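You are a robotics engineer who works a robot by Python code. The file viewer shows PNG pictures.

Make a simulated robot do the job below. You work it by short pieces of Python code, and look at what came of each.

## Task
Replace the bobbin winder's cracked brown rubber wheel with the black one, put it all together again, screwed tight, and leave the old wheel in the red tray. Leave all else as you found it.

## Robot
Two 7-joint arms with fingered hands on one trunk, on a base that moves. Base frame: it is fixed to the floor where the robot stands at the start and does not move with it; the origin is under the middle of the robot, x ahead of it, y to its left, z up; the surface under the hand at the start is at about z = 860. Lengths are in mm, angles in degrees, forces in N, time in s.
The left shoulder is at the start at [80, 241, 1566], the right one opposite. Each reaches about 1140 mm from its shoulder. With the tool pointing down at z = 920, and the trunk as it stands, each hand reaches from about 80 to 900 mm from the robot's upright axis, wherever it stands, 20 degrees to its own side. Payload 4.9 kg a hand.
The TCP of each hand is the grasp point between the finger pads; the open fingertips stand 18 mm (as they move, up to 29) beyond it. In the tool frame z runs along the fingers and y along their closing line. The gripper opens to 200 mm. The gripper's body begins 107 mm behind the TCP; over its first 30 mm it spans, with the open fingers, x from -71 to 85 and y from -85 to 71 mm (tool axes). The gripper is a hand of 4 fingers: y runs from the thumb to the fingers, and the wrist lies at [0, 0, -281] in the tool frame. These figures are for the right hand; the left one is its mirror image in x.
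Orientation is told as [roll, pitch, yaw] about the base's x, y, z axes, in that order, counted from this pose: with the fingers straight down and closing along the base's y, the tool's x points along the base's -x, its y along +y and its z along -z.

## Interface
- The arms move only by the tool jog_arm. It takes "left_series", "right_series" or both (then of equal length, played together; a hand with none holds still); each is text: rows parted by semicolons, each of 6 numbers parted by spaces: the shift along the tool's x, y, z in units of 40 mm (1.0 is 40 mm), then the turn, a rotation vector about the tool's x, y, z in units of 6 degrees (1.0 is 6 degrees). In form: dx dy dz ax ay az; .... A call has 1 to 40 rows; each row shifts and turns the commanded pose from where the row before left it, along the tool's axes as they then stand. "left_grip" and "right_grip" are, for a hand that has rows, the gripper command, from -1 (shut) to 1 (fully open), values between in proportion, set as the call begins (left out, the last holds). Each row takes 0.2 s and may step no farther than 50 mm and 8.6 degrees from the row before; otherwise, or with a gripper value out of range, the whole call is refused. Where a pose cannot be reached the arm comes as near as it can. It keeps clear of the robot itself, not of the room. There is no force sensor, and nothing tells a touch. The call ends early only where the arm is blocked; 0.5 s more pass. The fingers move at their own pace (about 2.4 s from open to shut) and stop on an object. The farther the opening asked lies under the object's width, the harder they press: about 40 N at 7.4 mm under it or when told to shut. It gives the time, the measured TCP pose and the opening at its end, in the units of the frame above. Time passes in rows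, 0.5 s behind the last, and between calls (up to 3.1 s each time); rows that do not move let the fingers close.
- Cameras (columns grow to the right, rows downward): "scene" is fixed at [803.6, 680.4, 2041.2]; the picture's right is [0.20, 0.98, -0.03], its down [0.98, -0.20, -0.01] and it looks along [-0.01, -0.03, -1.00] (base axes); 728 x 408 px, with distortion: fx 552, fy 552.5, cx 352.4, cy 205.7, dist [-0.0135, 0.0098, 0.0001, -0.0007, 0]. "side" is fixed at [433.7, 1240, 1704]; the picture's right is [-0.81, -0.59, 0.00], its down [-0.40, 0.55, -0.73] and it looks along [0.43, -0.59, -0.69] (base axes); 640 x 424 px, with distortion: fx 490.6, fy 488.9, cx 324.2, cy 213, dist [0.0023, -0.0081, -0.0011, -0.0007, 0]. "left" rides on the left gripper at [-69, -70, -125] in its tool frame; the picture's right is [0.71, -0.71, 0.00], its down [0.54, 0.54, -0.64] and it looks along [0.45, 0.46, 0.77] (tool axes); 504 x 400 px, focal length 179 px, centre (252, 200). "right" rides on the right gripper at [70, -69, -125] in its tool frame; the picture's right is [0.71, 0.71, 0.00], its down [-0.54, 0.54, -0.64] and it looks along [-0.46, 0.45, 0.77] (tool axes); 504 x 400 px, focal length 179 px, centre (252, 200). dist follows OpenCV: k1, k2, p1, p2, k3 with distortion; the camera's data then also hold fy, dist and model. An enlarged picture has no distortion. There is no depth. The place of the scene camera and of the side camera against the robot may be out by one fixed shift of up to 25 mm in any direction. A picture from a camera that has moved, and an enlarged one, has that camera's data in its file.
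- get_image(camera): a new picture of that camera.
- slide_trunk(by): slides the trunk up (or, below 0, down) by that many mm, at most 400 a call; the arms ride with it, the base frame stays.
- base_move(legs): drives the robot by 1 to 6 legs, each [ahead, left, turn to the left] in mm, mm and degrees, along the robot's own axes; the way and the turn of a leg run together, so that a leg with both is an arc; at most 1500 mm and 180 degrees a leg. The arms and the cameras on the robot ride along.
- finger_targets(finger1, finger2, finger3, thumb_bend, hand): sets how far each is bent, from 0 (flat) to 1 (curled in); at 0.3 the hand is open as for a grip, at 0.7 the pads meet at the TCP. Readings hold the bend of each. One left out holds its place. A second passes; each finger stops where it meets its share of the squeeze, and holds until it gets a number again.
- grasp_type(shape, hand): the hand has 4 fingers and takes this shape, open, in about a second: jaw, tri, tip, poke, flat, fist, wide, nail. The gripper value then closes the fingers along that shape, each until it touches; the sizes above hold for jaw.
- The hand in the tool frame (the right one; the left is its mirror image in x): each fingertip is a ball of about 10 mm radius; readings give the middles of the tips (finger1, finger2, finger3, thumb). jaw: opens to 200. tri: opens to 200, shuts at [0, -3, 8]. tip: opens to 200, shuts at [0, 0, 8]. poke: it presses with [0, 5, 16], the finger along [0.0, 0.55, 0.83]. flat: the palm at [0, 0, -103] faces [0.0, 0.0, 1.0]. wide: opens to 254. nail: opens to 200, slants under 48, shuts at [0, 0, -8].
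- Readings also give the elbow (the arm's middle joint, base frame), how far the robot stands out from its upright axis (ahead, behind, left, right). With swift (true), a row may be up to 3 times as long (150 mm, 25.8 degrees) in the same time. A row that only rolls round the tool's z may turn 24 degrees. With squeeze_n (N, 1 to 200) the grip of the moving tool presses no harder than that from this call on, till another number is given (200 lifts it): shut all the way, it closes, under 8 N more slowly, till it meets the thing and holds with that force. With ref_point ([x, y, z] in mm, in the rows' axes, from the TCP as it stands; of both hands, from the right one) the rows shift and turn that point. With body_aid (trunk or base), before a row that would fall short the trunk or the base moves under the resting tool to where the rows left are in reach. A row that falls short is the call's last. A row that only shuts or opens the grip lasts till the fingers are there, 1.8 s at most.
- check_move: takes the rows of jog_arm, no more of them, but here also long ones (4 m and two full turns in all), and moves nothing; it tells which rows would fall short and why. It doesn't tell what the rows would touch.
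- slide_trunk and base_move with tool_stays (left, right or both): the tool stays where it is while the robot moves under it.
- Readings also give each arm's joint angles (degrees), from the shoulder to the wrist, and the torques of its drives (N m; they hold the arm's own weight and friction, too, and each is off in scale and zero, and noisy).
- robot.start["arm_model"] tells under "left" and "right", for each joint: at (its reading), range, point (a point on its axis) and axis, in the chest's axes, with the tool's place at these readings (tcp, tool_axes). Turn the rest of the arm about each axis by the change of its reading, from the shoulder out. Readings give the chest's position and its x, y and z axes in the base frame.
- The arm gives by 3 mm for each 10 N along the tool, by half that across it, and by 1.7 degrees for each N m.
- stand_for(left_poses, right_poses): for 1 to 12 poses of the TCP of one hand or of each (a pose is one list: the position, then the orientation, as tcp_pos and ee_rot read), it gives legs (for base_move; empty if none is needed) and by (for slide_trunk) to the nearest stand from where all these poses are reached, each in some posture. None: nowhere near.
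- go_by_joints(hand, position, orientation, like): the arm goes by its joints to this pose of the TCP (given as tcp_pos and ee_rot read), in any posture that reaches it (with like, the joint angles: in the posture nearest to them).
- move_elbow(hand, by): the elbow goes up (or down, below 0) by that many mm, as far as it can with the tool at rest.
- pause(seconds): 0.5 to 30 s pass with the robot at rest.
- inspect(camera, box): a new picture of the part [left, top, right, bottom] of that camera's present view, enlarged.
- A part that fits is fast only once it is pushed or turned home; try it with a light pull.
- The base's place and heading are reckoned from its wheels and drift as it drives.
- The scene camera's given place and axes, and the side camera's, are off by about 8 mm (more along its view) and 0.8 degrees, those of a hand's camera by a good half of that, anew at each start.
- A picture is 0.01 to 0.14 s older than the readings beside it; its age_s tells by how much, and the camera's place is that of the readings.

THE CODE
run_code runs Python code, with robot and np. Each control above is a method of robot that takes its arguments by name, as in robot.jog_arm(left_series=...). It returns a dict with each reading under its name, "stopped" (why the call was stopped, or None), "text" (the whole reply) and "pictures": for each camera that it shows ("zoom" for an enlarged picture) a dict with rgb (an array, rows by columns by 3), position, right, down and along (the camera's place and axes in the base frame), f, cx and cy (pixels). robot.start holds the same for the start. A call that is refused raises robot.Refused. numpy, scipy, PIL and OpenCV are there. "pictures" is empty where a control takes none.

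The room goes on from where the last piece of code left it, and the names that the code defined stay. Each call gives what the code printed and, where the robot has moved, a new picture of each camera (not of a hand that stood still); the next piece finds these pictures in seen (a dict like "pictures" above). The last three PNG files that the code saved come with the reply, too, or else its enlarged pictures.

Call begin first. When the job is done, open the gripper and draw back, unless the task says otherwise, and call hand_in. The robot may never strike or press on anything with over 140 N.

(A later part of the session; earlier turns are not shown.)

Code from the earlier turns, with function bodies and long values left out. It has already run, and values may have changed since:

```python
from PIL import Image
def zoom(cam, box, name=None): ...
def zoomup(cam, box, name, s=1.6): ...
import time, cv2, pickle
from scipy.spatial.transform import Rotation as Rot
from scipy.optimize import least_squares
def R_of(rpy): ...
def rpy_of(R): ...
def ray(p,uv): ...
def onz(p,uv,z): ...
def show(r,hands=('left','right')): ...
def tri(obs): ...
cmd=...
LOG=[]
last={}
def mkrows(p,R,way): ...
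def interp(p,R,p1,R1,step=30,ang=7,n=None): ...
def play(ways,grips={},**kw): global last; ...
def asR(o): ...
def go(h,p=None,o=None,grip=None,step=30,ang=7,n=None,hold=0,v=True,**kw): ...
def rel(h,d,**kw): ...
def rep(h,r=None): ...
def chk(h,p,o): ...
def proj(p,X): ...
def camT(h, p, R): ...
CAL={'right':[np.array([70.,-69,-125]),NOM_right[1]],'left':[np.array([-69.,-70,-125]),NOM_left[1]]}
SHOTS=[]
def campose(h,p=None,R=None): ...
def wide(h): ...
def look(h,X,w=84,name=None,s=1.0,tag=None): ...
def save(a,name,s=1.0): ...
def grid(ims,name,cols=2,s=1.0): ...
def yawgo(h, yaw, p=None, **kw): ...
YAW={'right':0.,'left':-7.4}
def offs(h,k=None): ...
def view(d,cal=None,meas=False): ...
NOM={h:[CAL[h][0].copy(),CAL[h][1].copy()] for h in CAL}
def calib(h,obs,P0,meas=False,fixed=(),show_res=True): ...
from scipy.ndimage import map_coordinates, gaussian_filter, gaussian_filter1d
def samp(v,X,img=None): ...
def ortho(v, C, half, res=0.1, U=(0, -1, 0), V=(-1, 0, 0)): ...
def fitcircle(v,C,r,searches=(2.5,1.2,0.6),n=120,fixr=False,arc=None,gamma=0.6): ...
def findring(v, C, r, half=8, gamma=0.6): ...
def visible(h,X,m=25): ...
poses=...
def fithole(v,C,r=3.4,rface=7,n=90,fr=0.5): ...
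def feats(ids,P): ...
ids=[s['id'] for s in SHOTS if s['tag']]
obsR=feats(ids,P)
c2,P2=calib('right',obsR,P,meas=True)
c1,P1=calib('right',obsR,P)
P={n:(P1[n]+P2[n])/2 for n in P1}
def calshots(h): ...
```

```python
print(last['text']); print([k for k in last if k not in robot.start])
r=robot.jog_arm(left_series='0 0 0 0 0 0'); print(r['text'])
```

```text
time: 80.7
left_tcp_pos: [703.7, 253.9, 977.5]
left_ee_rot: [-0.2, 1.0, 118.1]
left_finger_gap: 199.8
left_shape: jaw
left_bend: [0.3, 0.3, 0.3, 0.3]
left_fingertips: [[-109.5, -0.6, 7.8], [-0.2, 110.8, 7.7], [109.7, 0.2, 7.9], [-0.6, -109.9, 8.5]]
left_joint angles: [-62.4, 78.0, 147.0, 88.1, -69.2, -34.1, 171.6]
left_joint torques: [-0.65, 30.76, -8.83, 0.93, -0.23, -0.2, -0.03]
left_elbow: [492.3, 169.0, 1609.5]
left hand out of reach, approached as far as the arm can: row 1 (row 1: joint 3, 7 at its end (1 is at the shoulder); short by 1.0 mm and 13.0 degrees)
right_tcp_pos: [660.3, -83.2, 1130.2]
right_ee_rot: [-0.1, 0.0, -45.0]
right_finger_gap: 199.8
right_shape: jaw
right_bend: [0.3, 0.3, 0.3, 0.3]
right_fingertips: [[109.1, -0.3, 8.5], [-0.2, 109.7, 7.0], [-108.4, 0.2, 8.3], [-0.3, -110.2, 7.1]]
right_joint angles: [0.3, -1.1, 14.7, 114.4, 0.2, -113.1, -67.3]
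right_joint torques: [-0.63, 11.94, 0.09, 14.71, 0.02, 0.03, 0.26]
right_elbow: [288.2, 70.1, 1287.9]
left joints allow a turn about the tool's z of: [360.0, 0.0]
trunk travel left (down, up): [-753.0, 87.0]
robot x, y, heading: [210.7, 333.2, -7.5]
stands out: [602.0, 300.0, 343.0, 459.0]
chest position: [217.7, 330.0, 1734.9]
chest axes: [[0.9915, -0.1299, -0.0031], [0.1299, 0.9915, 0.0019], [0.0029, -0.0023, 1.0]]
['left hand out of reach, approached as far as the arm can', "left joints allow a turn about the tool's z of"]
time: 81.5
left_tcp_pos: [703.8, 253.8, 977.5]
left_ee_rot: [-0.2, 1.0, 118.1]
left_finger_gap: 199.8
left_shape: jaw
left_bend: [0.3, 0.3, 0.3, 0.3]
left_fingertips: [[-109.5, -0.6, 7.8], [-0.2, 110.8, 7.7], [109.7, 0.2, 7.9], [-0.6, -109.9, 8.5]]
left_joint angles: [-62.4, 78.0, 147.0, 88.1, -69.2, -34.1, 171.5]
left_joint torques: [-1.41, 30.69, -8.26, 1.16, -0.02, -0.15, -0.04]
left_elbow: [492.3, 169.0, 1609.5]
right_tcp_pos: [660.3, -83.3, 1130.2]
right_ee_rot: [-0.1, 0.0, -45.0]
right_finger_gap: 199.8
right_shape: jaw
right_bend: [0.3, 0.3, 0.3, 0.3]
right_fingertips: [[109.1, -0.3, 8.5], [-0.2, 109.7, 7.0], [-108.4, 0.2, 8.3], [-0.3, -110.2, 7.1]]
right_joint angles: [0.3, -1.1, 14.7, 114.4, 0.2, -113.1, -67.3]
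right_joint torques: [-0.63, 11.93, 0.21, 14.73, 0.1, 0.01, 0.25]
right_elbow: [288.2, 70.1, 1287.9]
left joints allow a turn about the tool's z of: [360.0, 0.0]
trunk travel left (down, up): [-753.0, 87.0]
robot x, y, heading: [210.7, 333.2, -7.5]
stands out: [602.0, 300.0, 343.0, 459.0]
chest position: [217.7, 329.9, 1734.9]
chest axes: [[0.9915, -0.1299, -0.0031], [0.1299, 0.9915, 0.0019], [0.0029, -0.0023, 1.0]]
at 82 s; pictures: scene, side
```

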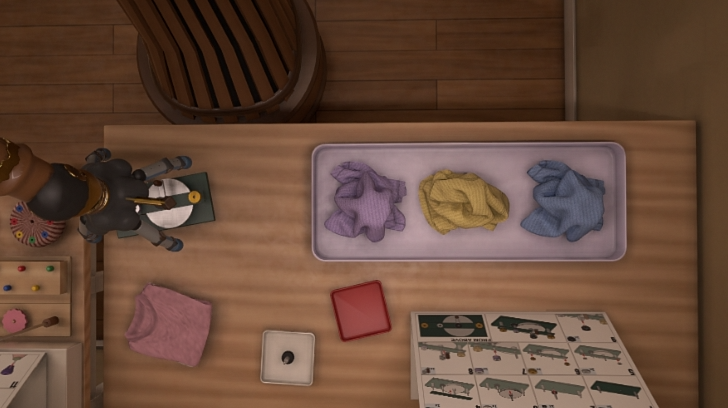

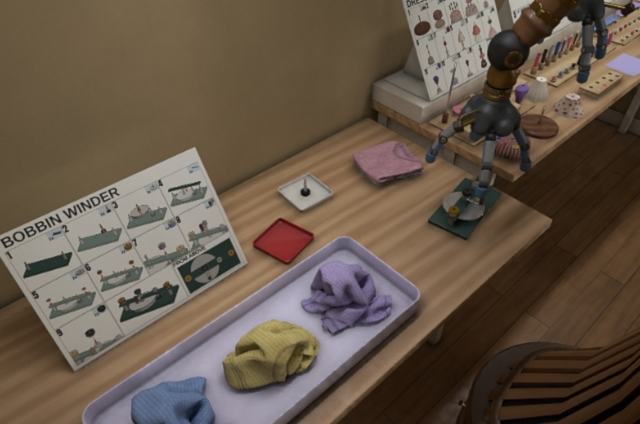

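```python
def play(ways,grips={},**kw):
    global last
    n=max(len(w) for w in ways.values()); first=True
    for i in range(0,n,40):
        args={};new={}
        for h,w in ways.items():
            w=w+[w[-1]]*(n-len(w))
            rows,p,R=mkrows(*cmd[h],w[i:i+40]); args[h+'_series']=';'.join(rows); new[h]=[p,R]
            if first and grips.get(h) is not None: args[h+'_grip']=float(grips[h])
        r=robot.jog_arm(**args,**kw); first=False; last=r
        extra=[k for k in r if k not in robot.start and 'joints allow' not in k]
        bad=r['stopped'] or any('reach' in k for k in extra)
        if extra: print('EXTRA',[(k,r[k]) for k in extra])
        if bad:
            print('STOPPED',r['stopped']); show(r)
            for h in new: cmd[h]=[np.array(r[h+'_tcp_pos'],float),R_of(r[h+'_ee_rot'])]
            raise RuntimeError('stopped: '+str(r['stopped']))
        for h in new: cmd[h]=new[h]; LOG.append((h,cmd[h][0].copy(),cmd[h][1].copy(),r))
    return r
def byj(h,p,o,like=None):
    global last
    kw=dict(hand=h,position=[float(x) for x in p],orientation=[float(x) for x in o])
    if like is not None: kw['like']=[float(x) for x in like]
    r=robot.go_by_joints(**kw); last=r; cmd[h]=[np.array(p,float),R_of(o)]; YAW[h]=o[2]; rep(h,r)
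    if r['stopped']: print(r['stopped'])
    return r
cmd['left']=[np.array([703.8,253.8,977.5]),R_of([-0.2,1.0,118.1])]
go('left',[705,255,1000],[0,0,100]); YAW['left']=100
yawgo('left',0,[710,400,1080])
byj('left',[720,420,1080],[0,0,-45],like=[-10.6,-2.3,2.6,111.6,0,-109,60])
byj('right',[660,-80,1130],[0,0,-45],like=last['right_joint angles'])
```

```text
l cmd [ 705.  255. 1000.] [ -0.   0. 100.] err [-0.1 -0.3  0. ] [-0.2  0.2 -0.2] gap 199.8 J [-67.8, 76.9, 140.6, 90.7, -68.9, -41.5, 158.4]
l cmd [ 710.  400. 1080.] [-0. -0.  0.] err [-0.3  0.3  0.1] [-0.4  0.  -0.4] gap 199.8 J [-81.5, 57.6, 120.7, 110.8, -47.5, -77.8, 53.9]
l cmd [ 720.  420. 1080.] [  0.   0. -45.] err [-0.6 -0.7 -0.2] [-0.1  0.3  0.1] gap 199.8 J [-12.4, -3.8, 0.2, 110.1, 0.2, -106.4, 64.9]
r cmd [ 660.  -80. 1130.] [  0.   0. -45.] err [ 0.1 -1.1  0.1] [-0.1  0.1  0. ] gap 199.8 J [0.3, -1.0, 14.6, 114.2, 0.2, -113.1, -67.2]
at 94 s; pictures: scene, left, side
```

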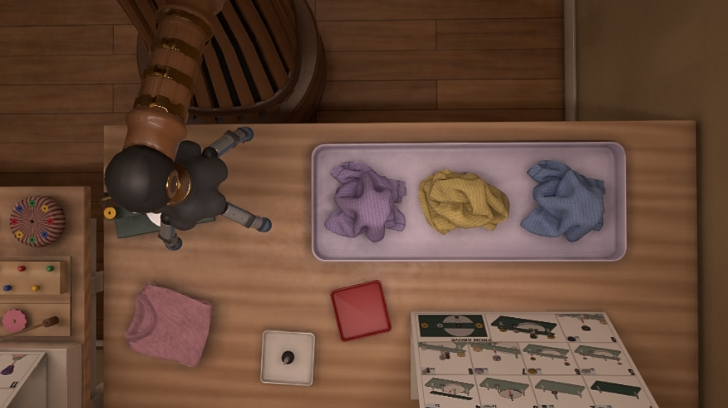

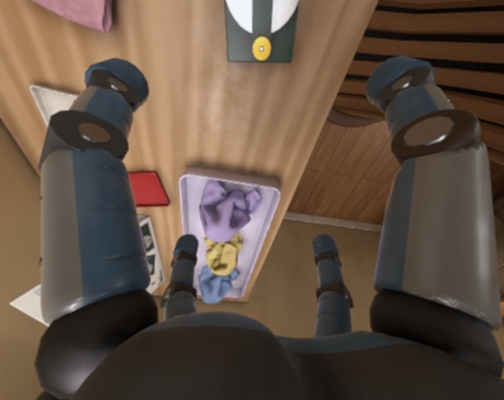

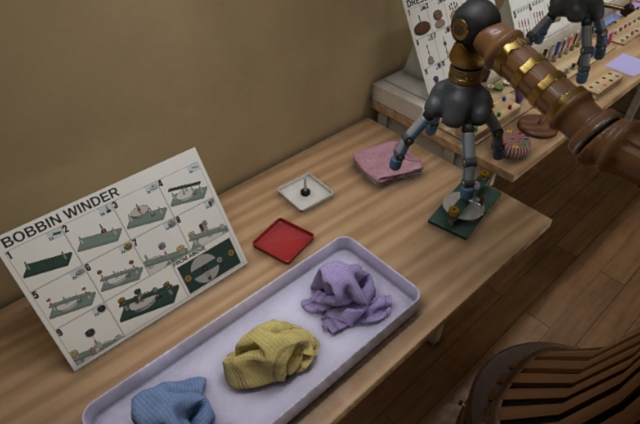

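```python
LOG.clear(); n1=len(SHOTS)
yawgo('left',-45,[705,260,1030]); yawgo('left',-45,[705,250,975]); calshots('left')
for y,p in ((0,[720,260,975]),(-90,[705,250,975]),(-135,[680,250,965]),(-180,[690,280,1000]),(-270,[705,270,975]),(-225,[740,250,960]),(-135,[705,250,975])):
    yawgo('left',y,p); calshots('left')
for p,o in [([700,250,975],[0,-22,-135]),([700,250,975],[22,0,-135]),([700,250,975],[-22,0,-135]),([700,250,975],[0,18,-135]),([705,250,975],[0,0,-135])]:
    if chk('left',p,o).startswith('every'):
        go('left',p,o); calshots('left')
    else: print('skip',p,o)
print(offs('left'))
idsL=list(range(n1,len(SHOTS)))
obsL=feats(idsL,P); print(len(obsL))
l2,Q2=calib('left',obsL,P,meas=True,show_res=False)
l1,Q1=calib('left',obsL,P,show_res=False)
```

```text
l cmd [ 705.  260. 1030.] [  0.   0. -45.] err [-0.1  0.2 -0.7] [0.  0.  0.2] gap 199.8 J [-21.6, 3.7, -10.1, 94.8, 0.5, -98.3, 84.3]
l cmd [705. 250. 975.] [  0.   0. -45.] err [ 0.5 -0.1 -0.8] [0.2 0.1 0.2] gap 199.8 J [-22.3, 4.7, -10.6, 86.2, 0.7, -90.8, 85.5]
l cmd [720. 260. 975.] [ 0.  0. -0.] err [0.1 0.6 0.2] [0.4 0.1 0.4] gap 199.8 J [-23.2, 5.4, -7.6, 85.4, 0.5, -90.8, 128.5]
l cmd [705. 250. 975.] [  0.   0. -90.] err [-0.   1.6 -1.1] [0.3 0.  0.1] gap 199.8 J [-20.1, 4.8, -12.9, 86.1, 0.8, -90.8, 40.5]
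l cmd [680. 250. 965.] [   0.    0. -135.] err [-0.3  1.1 -0.4] [ 0.2 -0.1 -0.3] gap 199.8 J [-19.2, 2.3, -15.3, 87.6, 0.4, -89.6, -3.3]
l cmd [ 690.  280. 1000.] [   0.    0. -180.] err [-0.2  0.3  0.1] [-0.2  0.1 -0.4] gap 199.8 J [-16.2, 0.4, -14.0, 94.5, 0.3, -94.7, -52.7]
l cmd [705. 270. 975.] [ 0.  0. 90.] err [ 2.2 -0.3 -0.9] [0.3 0.  0.1] gap 199.8 J [-14.7, 3.1, -16.2, 88.0, 0.7, -91.0, -141.5]
l cmd [740. 250. 960.] [  0.   0. 135.] err [ 0.2  0.1 -0.6] [ 0.3 -0.1  0.2] gap 199.8 J [-17.6, 8.7, -14.2, 79.4, 1.8, -87.8, -95.9]
l cmd [705. 250. 975.] [   0.    0. -135.] err [ 0.2  0.6 -1. ] [0.  0.  0.2] gap 199.8 J [-23.1, 4.7, -9.5, 86.0, 0.7, -90.6, -4.8]
l cmd [700. 250. 975.] [   0.  -22. -135.] err [-0.7  1.2 -1.3] [-0.1  0.2  0.2] gap 199.8 J [-17.2, 6.9, -3.4, 80.5, 21.6, -93.6, -16.6]
l cmd [700. 250. 975.] [  22.   -0. -135.] err [-0.5  1.6 -1.4] [ 0.1 -0.1  0.2] gap 199.8 J [-21.2, -9.2, -8.1, 97.7, 1.9, -66.8, -8.8]
l cmd [700. 250. 975.] [ -22.    0. -135.] err [-0.3  1.4 -1.2] [0.1 0.2 0.2] gap 199.8 J [-25.7, 19.5, -11.2, 63.8, 3.2, -105.0, -1.6]
l cmd [700. 250. 975.] [  -0.   18. -135.] err [ 0.   1.1 -1.5] [-0.1  0.2  0.2] gap 199.8 J [-26.9, 4.4, -16.9, 84.5, -16.6, -90.7, 6.4]
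l cmd [705. 250. 975.] [  -0.    0. -135.] err [ 0.4  1.5 -1.2] [ 0.1 -0.2  0.2] gap 199.8 J [-21.4, 4.6, -11.4, 86.3, 0.7, -90.5, -4.6]
(array([ 0.11,  0.78, -0.84]), array([0.66, 0.64, 0.5 ]), array([0.11, 0.03, 0.12]), array([0.17, 0.13, 0.2 ]), 14)
39
cal [ 0.6   4.21  2.79 -0.07 -0.45  0.46] sd [0.76 0.92 0.75 0.15 0.19 0.14] rms mm 0.584
nutR [705.95 140.38 868.63]
nutL [709.58 324.13 869.31]
black [708.15 254.42 882.57]
cal [-0.12  1.95  4.61 -0.58 -0.55  0.12] sd [0.76 0.95 0.83 0.18 0.19 0.14] rms mm 0.553
nutR [705.93 139.67 869.92]
nutL [709.65 323.41 869.14]
black [708.21 253.66 882.7 ]
at 126 s; pictures: scene, left, side, 243_zoom.png, 244_zoom.png, 245_zoom.png
```

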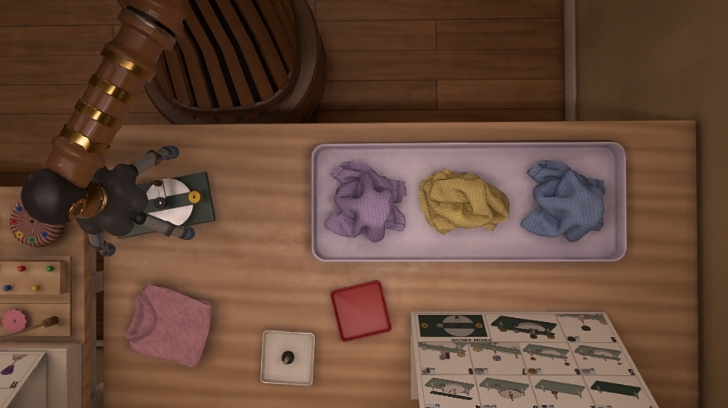

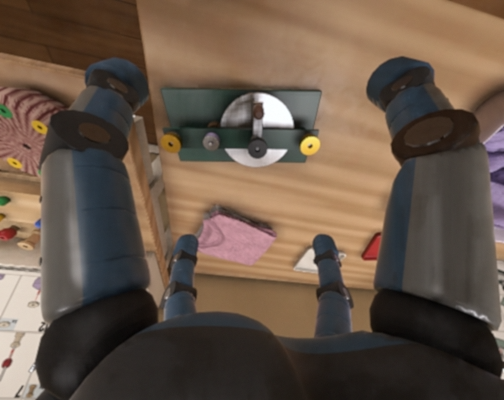

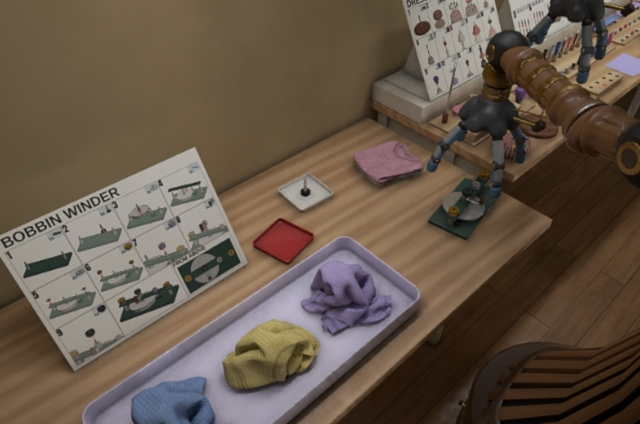

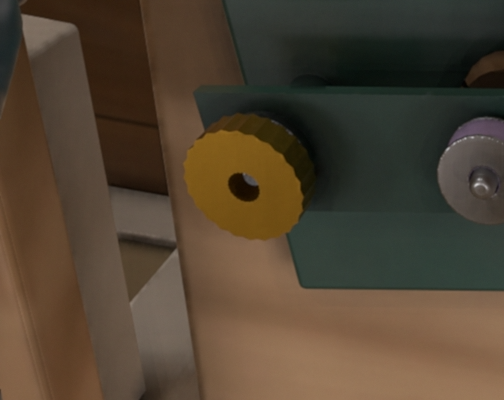

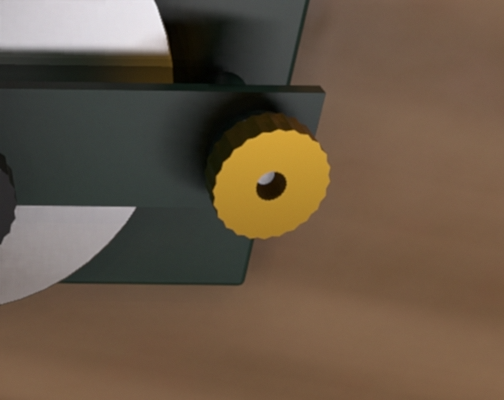

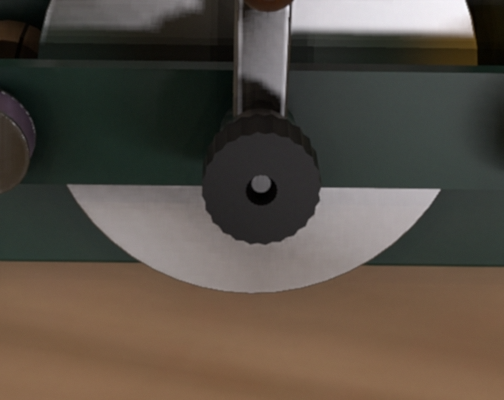

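```python
def bundle(obs,P0,sp=0.6,sa=0.15,spx=0.06):
    names=list(P0); keys=[]; idx={}
    for k,_,_ in obs:
        s=SHOTS[k]; key=(s['hand'],tuple(s['cp'].round(2)),tuple(s['mp']))
        if key not in keys: keys.append(key)
        idx[k]=keys.index(key)
    rep_={idx[k]:SHOTS[k] for k in idx}; N=len(keys); o1=12+3*len(names); o2=o1+12
    def unpack(x):
        cal={h:(NOM[h][0]+x[6*i:6*i+3],NOM[h][1]@Rot.from_rotvec(np.radians(x[6*i+3:6*i+6])).as_matrix()) for i,h in enumerate(('right','left'))}
        return cal,{n:x[12+3*i:15+3*i] for i,n in enumerate(names)}
    def res(x):
        cal,Pp=unpack(x); out=[x[0:3]/5,x[3:6]/.5,x[6:9]/5,x[9:12]/.5,x[o1:o2]/np.tile([2,2,2,.3,.3,.3],2)]; poses=[]
        for j in range(N):
            s=rep_[j]; d=x[o2+6*j:o2+6*j+6]; b=x[o1:o1+6] if s['hand']=='right' else x[o1+6:o2]
            p=s['mp']+d[:3]; R=Rot.from_rotvec(np.radians(d[3:])).as_matrix()@s['mR']; poses.append((p,R))
            out+=[d[:3]/sp,d[3:]/sa,(p-s['cp']-b[:3])/sp,(np.degrees(Rot.from_matrix(R@s['cR'].T).as_rotvec())-b[3:])/sa]
        for k,n,uv in obs:
            s=SHOTS[k]; p,R=poses[idx[k]]; t,Rc=cal[s['hand']]; Xc=(R@Rc).T@(Pp[n]-p-R@t)
            out.append((Xc[:2]-Xc[2]*(uv-[s['cx'],s['cy']])/s['f'])/spx)
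        return np.concatenate(out)
    x0=np.r_[np.zeros(12),np.concatenate([P0[n] for n in names]),np.zeros(12+6*N)]
    s=least_squares(res,x0,loss='soft_l1',x_scale='jac',max_nfev=30); sd=np.sqrt(np.diag(np.linalg.inv(s.jac.T@s.jac)))
    cal,Pp=unpack(s.x); r=res(s.x); pr=r[24:24+12*N].reshape(N,12)
    print(s.x[:12],sd[:12]); print(Pp); print('bias',s.x[o1:o2]); print('rms meas',pr[:,:3].std(0)*sp,pr[:,3:6].std(0)*sa,'cmd',pr[:,6:9].std(0)*sp,pr[:,9:].std(0)*sa,'px',r[24+12*N:].std()*spx)
    return cal,Pp
CAL['left']=list(l2)
cal,P=bundle(obsR+obsL,P)
for h in cal: CAL[h]=list(cal[h])
def campose_to_tool(h,C,az,t):
    psi=az-135 if h=='left' else az-45
    a=np.radians(az); ax=np.array([np.sin(a),-np.cos(a),0])
    R=Rot.from_rotvec(ax*np.radians(t)).as_matrix()@R_of([0,0,psi]); return np.array(C,float)-R@CAL[h][0],R
p,R=campose_to_tool('left',[560,510,950],-60,35); print(p,R[:,2],rpy_of(R))
yawgo('left',-195,[640,380,1000]); print(chk('left',p,R))
```

```text
[ 0.06 -0.08  6.85  0.02  0.    0.06 -0.06  1.63  1.5  -0.17 -0.21  0.01] [0.55 0.52 0.95 0.09 0.12 0.14 0.64 0.71 1.   0.11 0.14 0.16]
{'nutR': array([706.54, 141.23, 868.9 ]), 'nutL': array([709.23, 325.16, 869.01]), 'black': array([708.21, 255.25, 882.31])}
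bias [ 0.31 -0.07  1.47 -0.02  0.07 -0.18  0.83  0.23 -1.93  0.18 -0.1  -0.05]
rms meas [0.98 1.08 0.94] [0.11 0.18 0.19] cmd [0.73 0.99 0.51] [0.21 0.2  0.13] px 0.12783964943961756
[635.64 379.96 904.57] [ 0.29 -0.5  -0.82] [ 26.34  23.93 170.68]
l cmd [ 640.  380. 1000.] [  0.   0. 165.] err [-0.7 -0.8 -0.5] [-0.1  0.2  0.2] gap 199.8 J [-18.1, -12.0, -3.6, 106.6, -0.6, -94.5, -75.8]
every row is in reach
left fingertips at the last pose, as now bent (base frame): [[539.0, 393.0, 852.0], [603.0, 282.0, 941.0], [737.0, 360.0, 942.0], [674.0, 470.0, 852.0]]
at 129 s; pictures: scene, left, side
```

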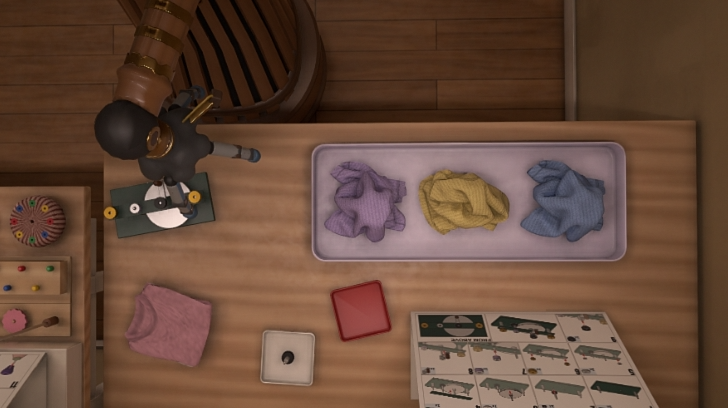

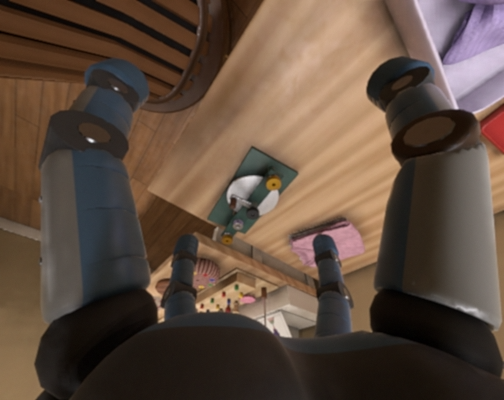

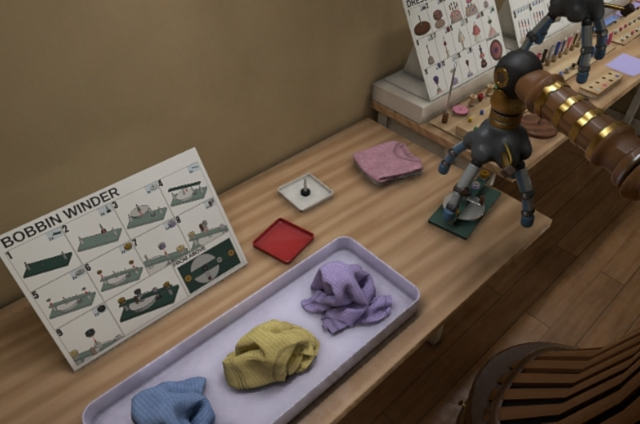

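```python
import inspect as _i
_ls=least_squares
def least_squares(f,x0,**k):
    if k.get('max_nfev')==30: k=dict(x_scale='jac')
    return _ls(f,x0,**k)
cal,P=bundle(obsR+obsL,P)
least_squares=_ls
for h in cal: CAL[h]=list(cal[h])
p,R=campose_to_tool('left',[560,510,950],-60,35)
go('left',p+[0,0,60],R); go('left',p,R); robot.pause(seconds=.5)
def upright(d,name,s=2): save(d['rgb'][::-1,::-1].copy(),name,s)
d=look('left',[708,270,845],100,tag='side'); upright(d,'a.png')
p,R=campose_to_tool('left',[450,330,930],-20,35); print(chk('left',p,R))
```

```text
[-0.89 -0.42  7.22  0.04  0.08  0.27 -0.71  4.15  4.26 -0.36 -0.17  0.25] [0.38 0.38 0.66 0.06 0.09 0.1  0.42 0.41 0.65 0.07 0.09 0.1 ]
{'nutR': array([706.53, 141.01, 868.56]), 'nutL': array([709.51, 324.48, 868.5 ]), 'black': array([708.36, 254.67, 881.86])}
bias [ 0.3  -0.46  1.1  -0.05  0.05 -0.12  0.22  1.06 -0.86  0.11  0.03  0.11]
rms meas [0.51 0.73 0.36] [0.09 0.07 0.15] cmd [0.43 0.54 0.41] [0.11 0.09 0.11] px 0.016835910261730747
l cmd [636.3 383.4 966.1] [ 26.3  23.9 170.7] err [-0.1  0.7  0.1] [-0.   0.3  0.1] gap 199.8 J [-16.7, -26.7, 7.5, 105.2, 32.0, -55.3, -99.7]
l cmd [636.3 383.4 906.1] [ 26.3  23.9 170.7] err [-2.1  1.3 -1.4] [-0.   0.1  0.1] gap 199.8 J [-17.7, -24.3, 7.9, 94.8, 35.2, -48.2, -104.8]
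every row is in reach
left fingertips at the last pose, as now bent (base frame): [[508.0, 229.0, 834.0], [628.0, 186.0, 923.0], [681.0, 332.0, 923.0], [561.0, 376.0, 834.0]]
at 132 s; pictures: scene, left, side, a.png
```

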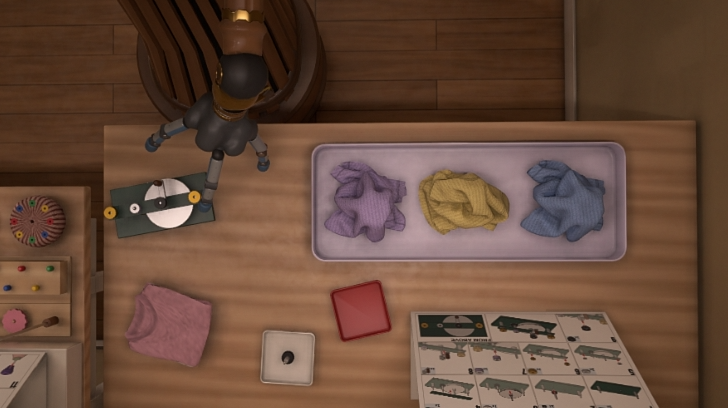

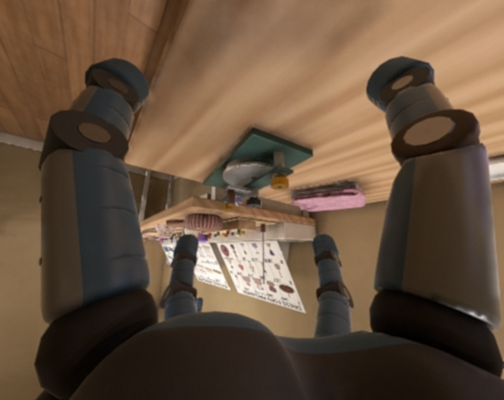

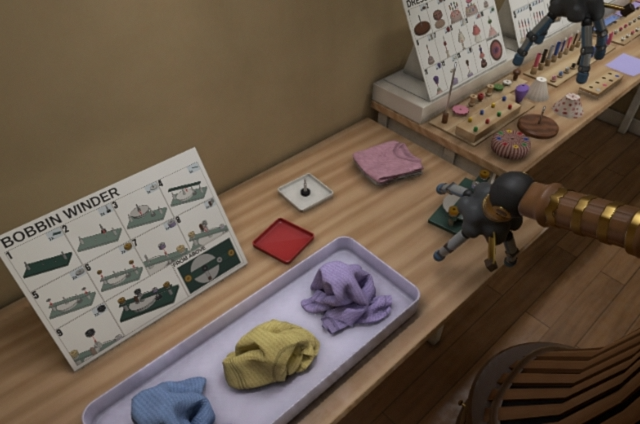

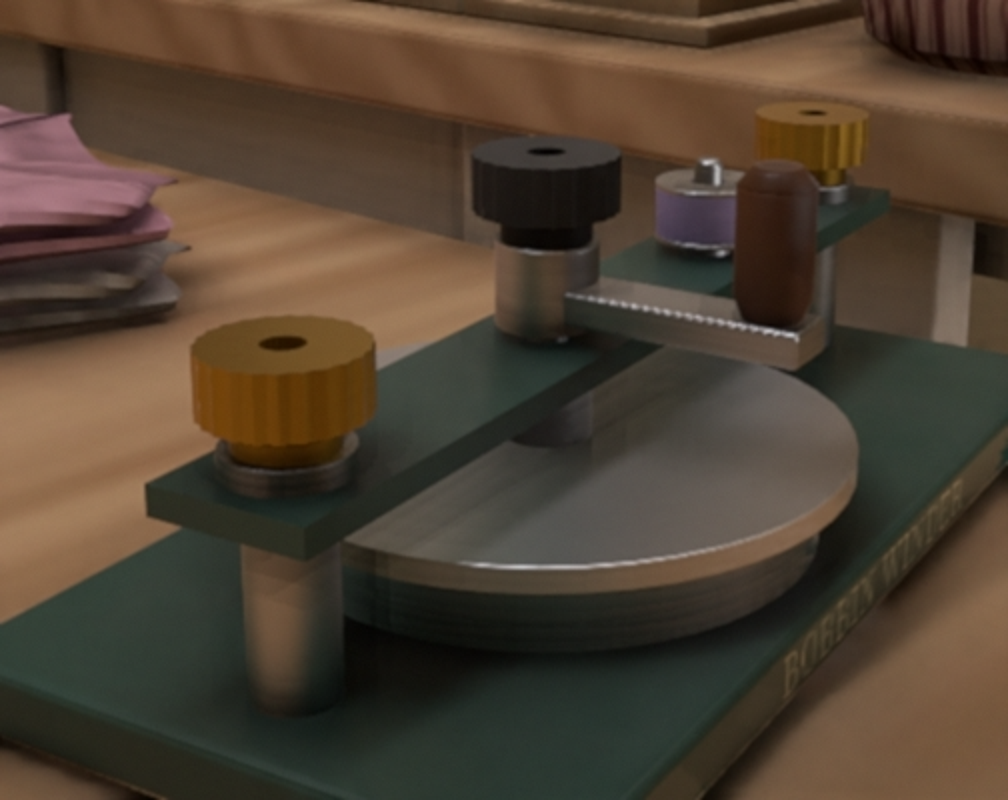

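```python
from PIL import ImageDraw
def ruled(v,C,hw,hh,U,V,res=0.1,stepg=5,lab=None,gain=1.0):
    a,b=np.meshgrid(np.arange(-hw,hw,res)+res/2,np.arange(-hh,hh,res)+res/2)
    X=np.array(C,float)+a[...,None]*np.array(U,float)+b[...,None]*np.array(V,float)
    im=np.nan_to_num(samp(v,X)); im=(255*(im/255).clip(0,1)**(1/gain)).astype(np.uint8)
    I=Image.fromarray(im); D=ImageDraw.Draw(I); W,H=I.size
    iu=int(np.argmax(np.abs(U))); iv=int(np.argmax(np.abs(V)))
    for val in np.arange(np.ceil((C[iu]-hw)/stepg)*stepg,C[iu]+hw,stepg):
        x=((val-C[iu])/U[iu]+hw)/res; D.line([x,0,x,8],fill=(0,255,255)); D.text((x-8,9),'%g'%val,fill=(0,255,255))
        for val2 in np.arange(np.ceil((C[iv]-hh)/stepg)*stepg,C[iv]+hh,stepg):
            y=((val2-C[iv])/V[iv]+hh)/res; D.point([(x,y),(x+1,y),(x-1,y),(x,y+1),(x,y-1)],fill=(0,255,255))
    for val in np.arange(np.ceil((C[iv]-hh)/stepg)*stepg,C[iv]+hh,stepg):
        y=((val-C[iv])/V[iv]+hh)/res; D.line([0,y,8,y],fill=(0,255,255)); D.text((10,y-5),'%g'%val,fill=(0,255,255))
    return np.array(I)
def front(v,C,hw,hh,**k): return ruled(v,C,hw,hh,(0,-1,0),(0,0,-1),**k)
def top(v,C,hw,hh=None,**k): return ruled(v,C,hw,hh or hw,(0,-1,0),(-1,0,0),**k)
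rel('left',[0,0,50],v=False)
p,R=campose_to_tool('left',[455,235,945],0,35); print(p,chk('left',p+[0,0,50],R))
go('left',p+[0,0,50],R); go('left',p,R); robot.pause(seconds=.5)
FR=[look('left',[708,y,845],84,tag='side') for y in (315,240,155)]
for d,y,n in zip(FR,(310,245,165),'abc'): save(front(view(d),[707+(y-170)*0.016,y,842],52,45,gain=1.4),n+'.png')
```

```text
[602.77 237.73 901.07] every row is in reach
left fingertips at the last pose, as now bent (base frame): [[544.0, 160.0, 899.0], [671.0, 160.0, 988.0], [671.0, 316.0, 988.0], [544.0, 316.0, 899.0]]
l cmd [602.8 237.7 951.1] [  26.3   23.9 -129.3] err [-0.1 -1.  -0.9] [-0.1 -0.  -0. ] gap 199.8 J [-0.5, -19.5, -42.2, 92.7, -44.9, -58.8, 18.2]
l cmd [602.8 237.7 901.1] [  26.3   23.9 -129.3] err [ 2.9  1.5 -1.8] [ 0.2 -0.1  0. ] gap 199.8 J [0.1, -16.7, -43.2, 83.7, -46.7, -54.4, 24.6]
at 138 s; pictures: scene, left, side, a.png, b.png, c.png
```

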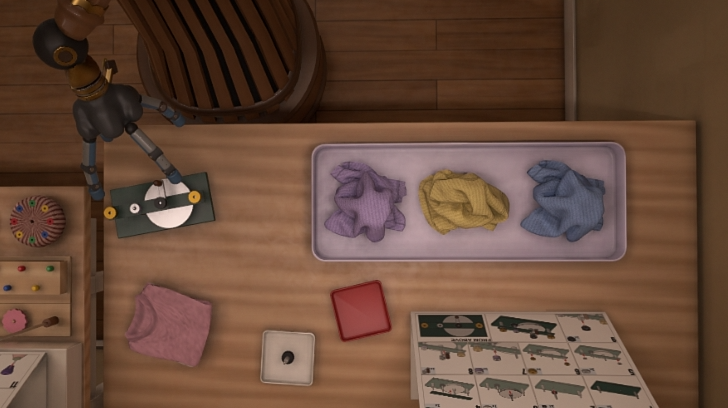

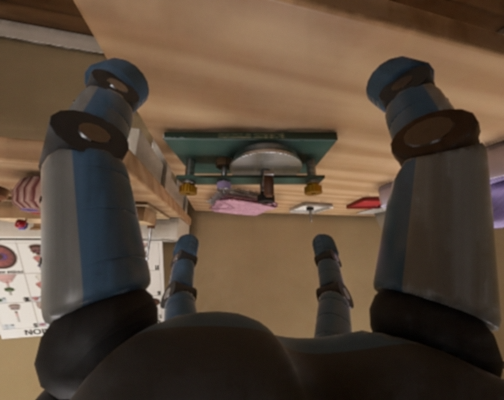

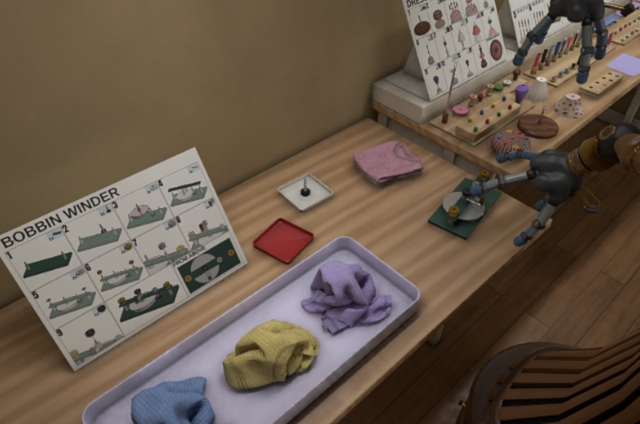

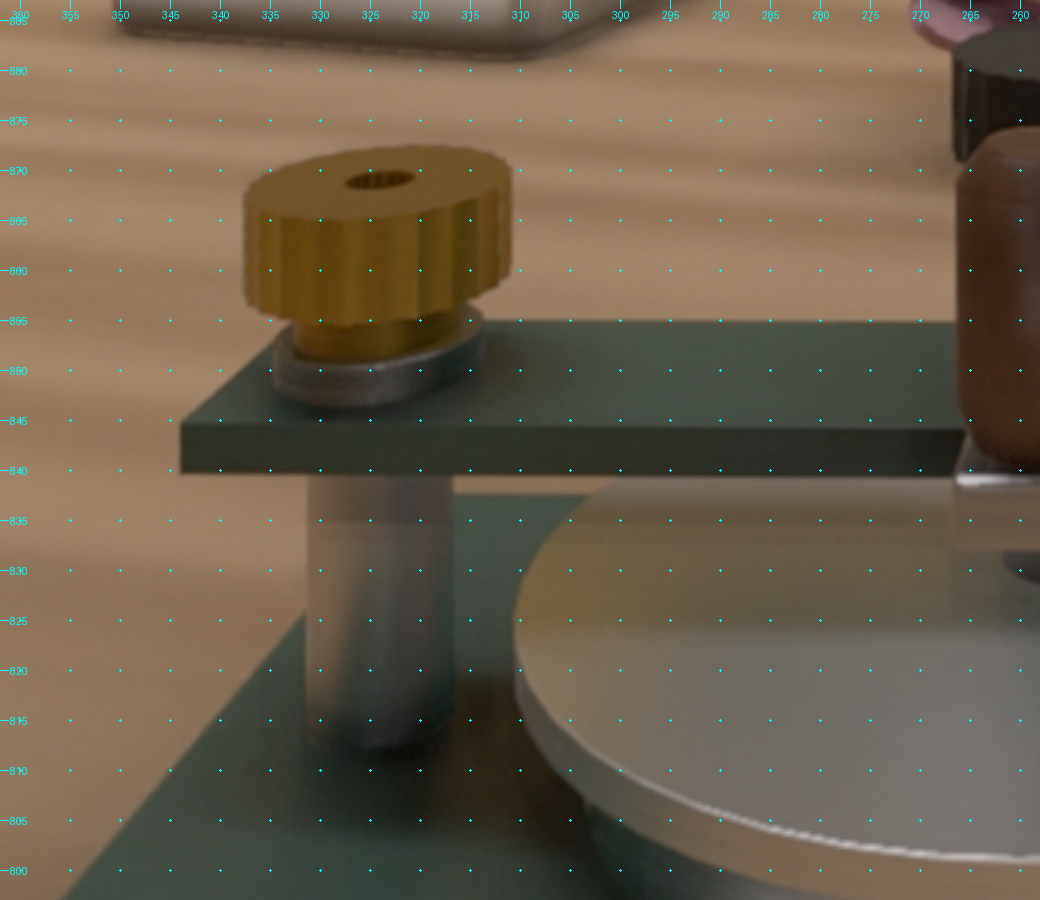

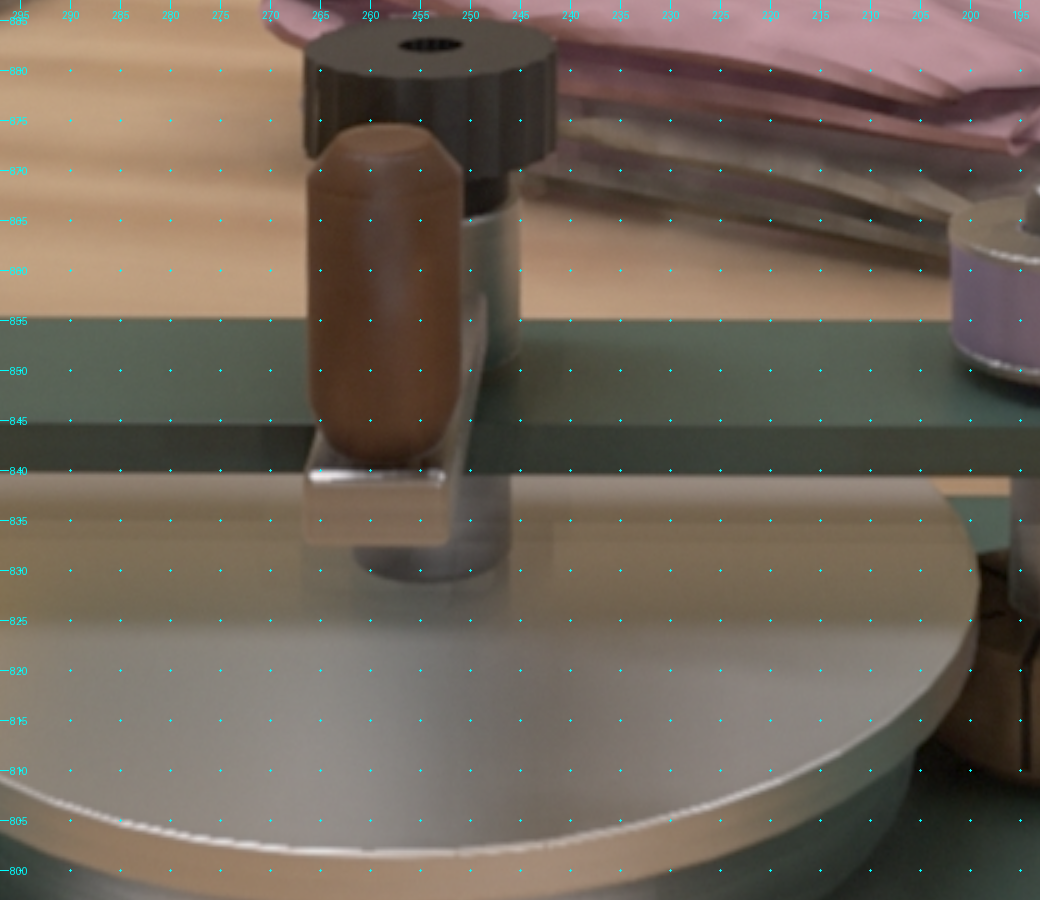

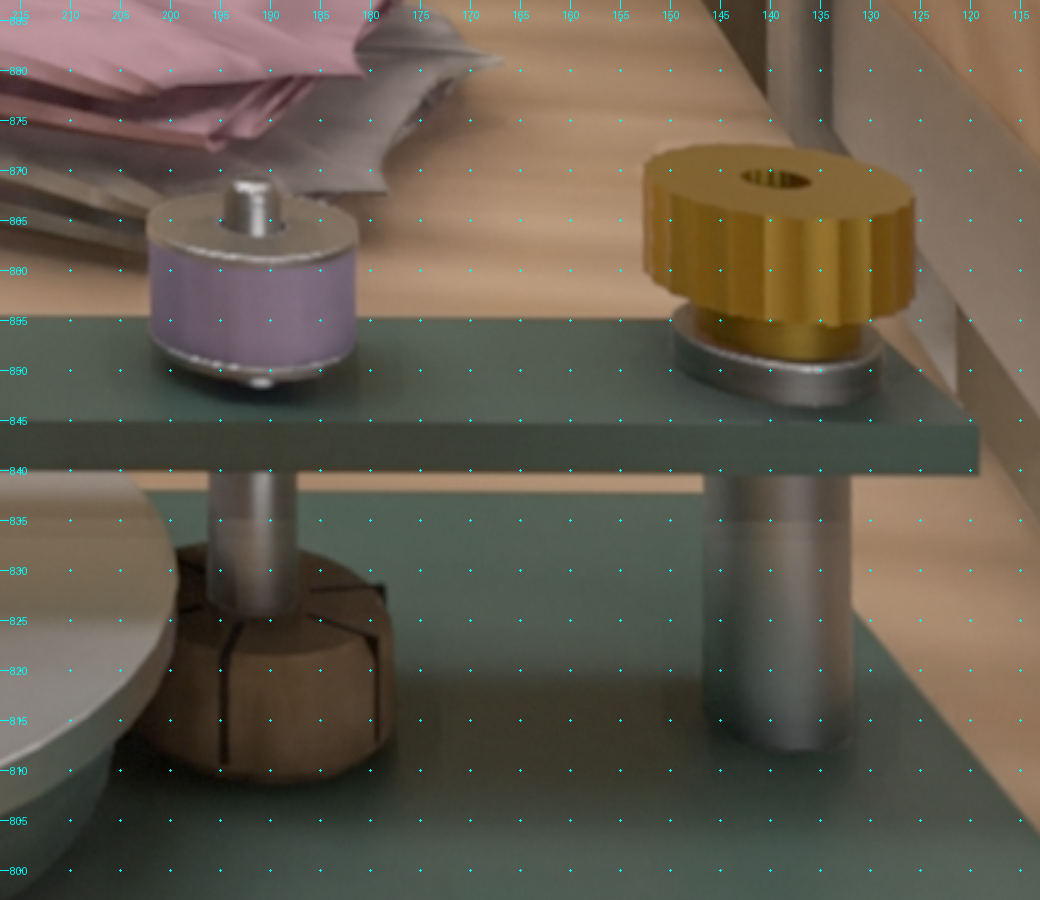

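```python
rel('left',[0,0,70],v=False)
p,R=campose_to_tool('left',[708,600,1010],-90,35); print(p,chk('left',p,R))
go('left',[640,380,1000],[0,0,-180]); go('left',p,R)
byj('right',[660,-80,1130],[0,0,-45],like=last['right_joint angles'])
yawgo('right',-90,[705,200,1100]); yawgo('right',-90,[708,240,990])
def shape(h,s):
    global last
    last=robot.grasp_type(shape=s,hand=h); return last
def g_of(gap): return gap/100-1
def grip(h,gap,n=1,**kw):
    r=go(h,grip=g_of(gap),v=False,hold=n-1,**kw); print(h[0],'gap',r[h+'_finger_gap'],r[h+'_bend'],r[h+'_fingertips']); return r
ims=[]
for s in ('jaw','tri','tip','nail'):
    shape('right',s); grip('right',25,3); robot.pause(seconds=1); print(s,robot.pause(seconds=.5)['right_fingertips'])
    d=look('left',[708,240,1020],130); ims.append(front(view(d) if 0 else view(d),[708,240,1020],1,1) if 0 else ruled(view(d),[708,240,1025],90,65,(1,0,0),(0,0,-1),res=0.28,stepg=10,gain=1.4))
grid(ims,'a.png')
```

```text
[710.73 452.23 966.07] every row is in reach
left fingertips at the last pose, as now bent (base frame): [[633.0, 512.0, 914.0], [633.0, 384.0, 1003.0], [789.0, 384.0, 1003.0], [789.0, 512.0, 914.0]]
l cmd [ 640.  380. 1000.] [   0.    0. -180.] err [ 1.6 -0.1 -0.1] [ 0.   0.  -0.1] gap 199.8 J [-5.8, -12.3, -13.5, 106.6, -2.9, -94.5, -63.8]
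l cmd [710.7 452.2 966.1] [ 26.3  23.9 140.7] err [ 1.9  0.6 -1.4] [ 0.1 -0.1 -0.1] gap 199.8 J [0.6, -7.6, 12.2, 90.6, 36.5, -87.3, -143.7]
r cmd [ 660.  -80. 1130.] [  0.   0. -45.] err [-0.1  0.7  0.1] [-0.1  0.1  0. ] gap 199.8 J [0.2, -1.0, 14.6, 114.2, 0.2, -113.1, -67.2]
r cmd [ 705.  200. 1100.] [  0.   0. -90.] err [-0.1  1.  -0.2] [-0.3  0.1 -0. ] gap 199.8 J [-16.5, 1.4, -6.0, 107.2, -0.3, -108.5, 14.9]
r cmd [708. 240. 990.] [  0.   0. -90.] err [-0.5 -1.1 -1.6] [ 0.   0.  -0.1] gap 199.8 J [-18.6, 1.8, -8.3, 91.2, 0.2, -92.9, 19.4]
r gap 23.2 [0.68, 0.68, 0.68, 0.65] [[17.8, -0.3, 6.9], [-0.4, 16.7, 5.8], [-16.7, -0.1, 5.7], [0.0, -19.9, 7.0]]
jaw [[21.6, -0.3, 7.3], [0.7, 21.8, 8.3], [-22.4, 0.1, 8.2], [0.3, -21.9, 7.8]]
r gap 24.8 [0.65, 0.65, 0.65, 0.65] [[21.5, 0.6, 7.8], [-0.7, 22.3, 8.4], [-21.8, -0.2, 7.6], [0.0, -21.7, 8.6]]
tri [[21.5, 0.6, 7.8], [-0.7, 22.3, 8.4], [-21.8, -0.2, 7.6], [0.0, -21.7, 8.6]]
r gap 26.1 [0.0, 0.65, 0.0, 0.65] [[145.5, 0.4, -13.2], [-0.3, 22.1, 8.3], [-146.3, 0.3, -11.9], [-0.1, -22.2, 8.2]]
tip [[145.5, 0.4, -13.2], [-0.3, 22.1, 8.3], [-146.3, 0.3, -11.9], [-0.1, -22.2, 8.2]]
r gap 24.8 [0.0, 0.71, 0.0, 0.6] [[145.5, 0.4, -13.2], [0.1, 21.8, -7.3], [-146.3, 0.3, -11.9], [-0.2, -21.4, -7.7]]
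nail [[145.5, 0.4, -13.2], [0.1, 21.8, -7.3], [-144.2, -0.6, -12.1], [-0.2, -21.4, -7.7]]
at 175 s; pictures: scene, right, left, side, a.png
```

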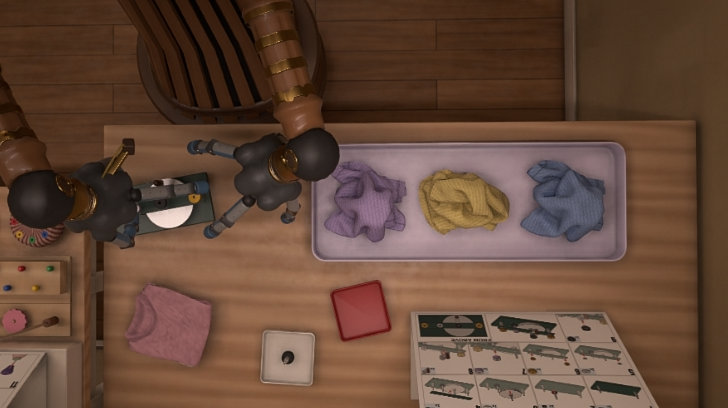

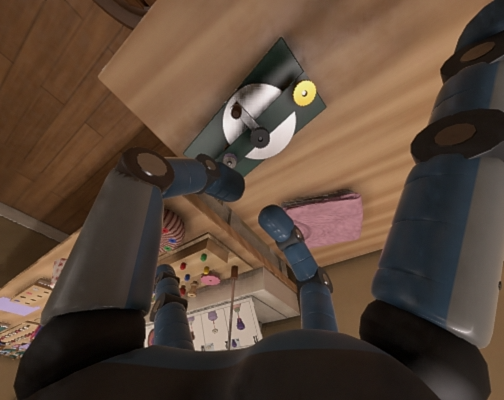

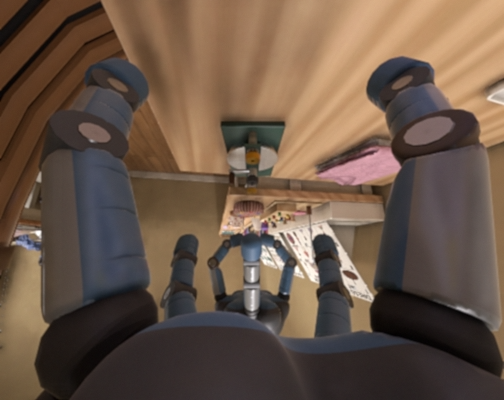

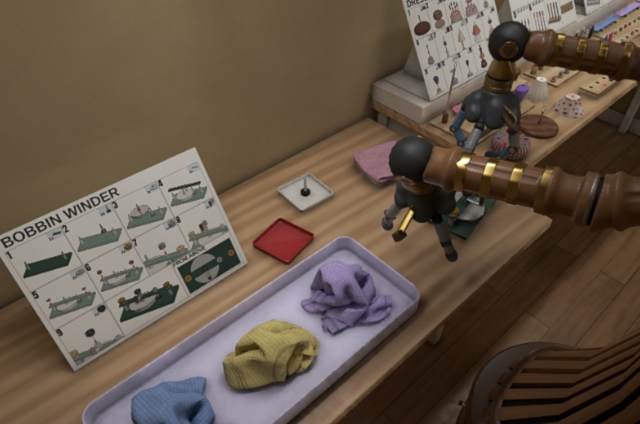

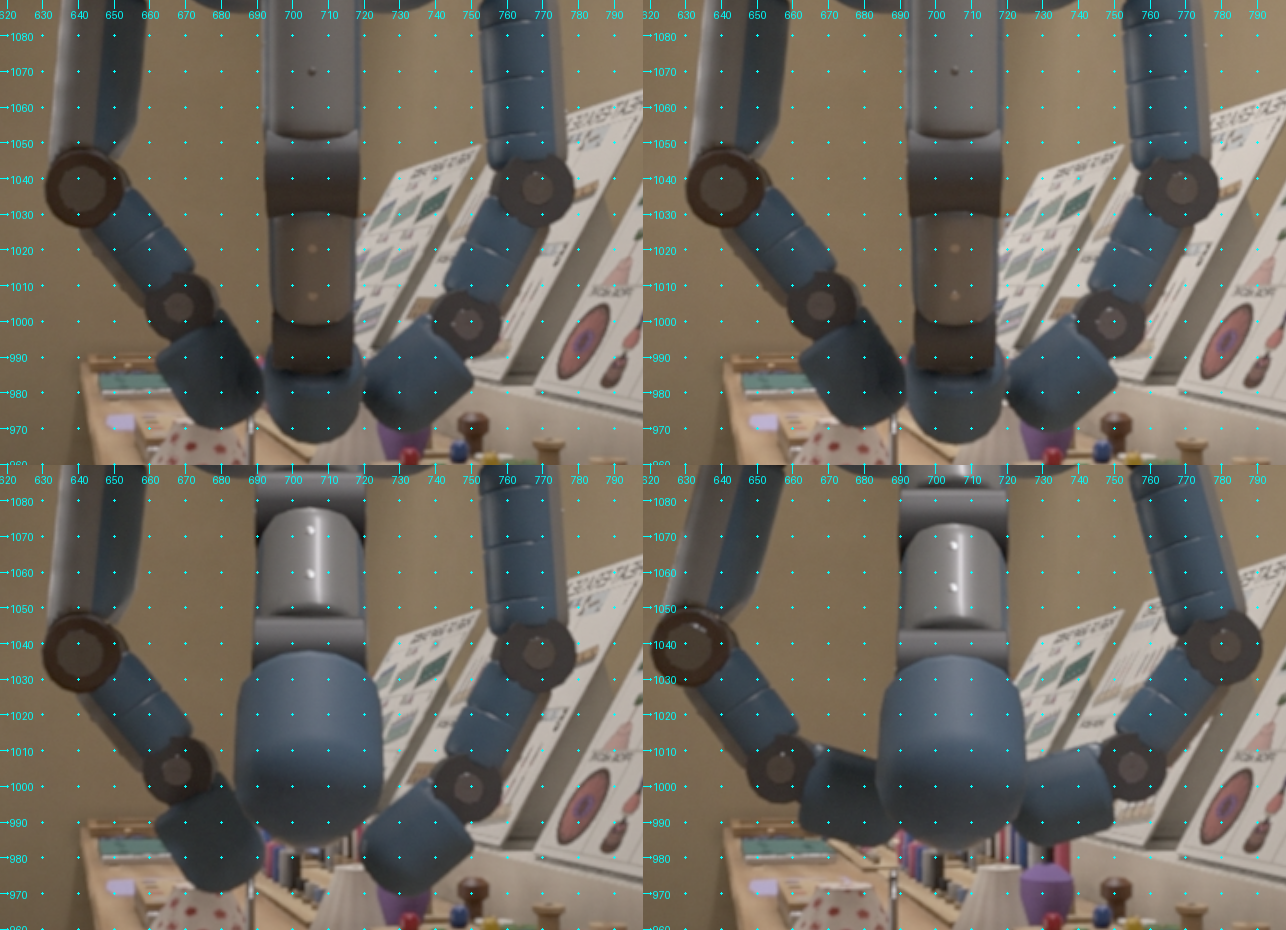

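```python
def ft(h,**k):
    global last
    last=robot.finger_targets(hand=h,**k); print(h[0],'gap',last[h+'_finger_gap'],last[h+'_bend'],last[h+'_fingertips']); return last
def st():
    global last
    last=robot.pause(seconds=.5); return last
shape('right','tip'); grip('right',60,3)
ims=[]
def snap():
    d=look('left',[708,240,1020],130); ims.append(ruled(view(d),[708,240,1035],90,75,(1,0,0),(0,0,-1),res=0.33,stepg=10,gain=1.4))
yawgo('right',0)
ft('right',finger1=1,finger3=1); st(); st(); print(last['right_fingertips']); snap()
ft('right',finger2=0.65,thumb_bend=0.65); st(); print(last['right_fingertips']); snap()
ft('right',finger1=0.85,finger3=0.85); st(); print(last['right_fingertips']); snap()
shape('right','poke'); st(); st(); st(); print(last['right_fingertips'],last['right_bend']); yawgo('right',-90); snap()
grid(ims,'a.png')
```

```text
r gap 60.2 [0.0, 0.58, 0.0, 0.58] [[145.5, 0.4, -13.2], [-0.2, 38.6, 7.4], [-144.5, 0.5, -11.6], [0.3, -39.7, 9.1]]
r cmd [708. 240. 990.] [ 0.  0. -0.] err [-0.3 -0.5  0. ] [-0.1 -0.   0.3] gap 60.2 J [-16.5, 1.9, -10.5, 91.4, 0.2, -93.1, -70.9]
r gap 82.0 [0.38, 0.58, 0.38, 0.58] [[88.5, 0.0, 14.6], [-0.2, 38.6, 7.4], [-86.0, -0.2, 18.1], [0.3, -39.7, 9.1]]
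[[17.6, 0.4, 5.3], [-0.2, 38.6, 7.4], [-13.0, -0.2, 8.0], [0.3, -39.7, 9.1]]
r gap 11.0 [0.74, 0.65, 0.73, 0.65] [[8.0, -0.9, -1.8], [0.3, 21.4, 8.6], [-5.5, 0.0, 3.4], [-0.6, -22.9, 8.7]]
[[7.4, 0.2, -3.4], [0.3, 21.4, 8.6], [-5.5, 0.0, 3.4], [-0.6, -22.9, 8.7]]
r gap 10.8 [0.74, 0.65, 0.72, 0.65] [[5.8, 0.4, -2.7], [0.3, 21.4, 8.6], [-5.9, 0.0, 4.3], [-0.6, -22.9, 8.7]]
[[5.8, 0.4, -2.7], [0.3, 21.4, 8.6], [-5.9, 0.0, 4.3], [-0.6, -22.9, 8.7]]
[[33.3, -0.2, -38.9], [0.0, 34.1, -39.2], [-34.3, 0.2, -37.9], [0.7, 0.2, 7.9]] [0.75, 0.75, 0.75, 0.81]
r cmd [708. 240. 990.] [  0.   0. -90.] err [-0.4 -0.4 -0.6] [ 0.   0.2 -0.3] gap 0.1 J [-18.1, 2.1, -9.0, 91.2, 0.3, -93.4, 19.9]
at 191 s; pictures: scene, right, side, a.png
```

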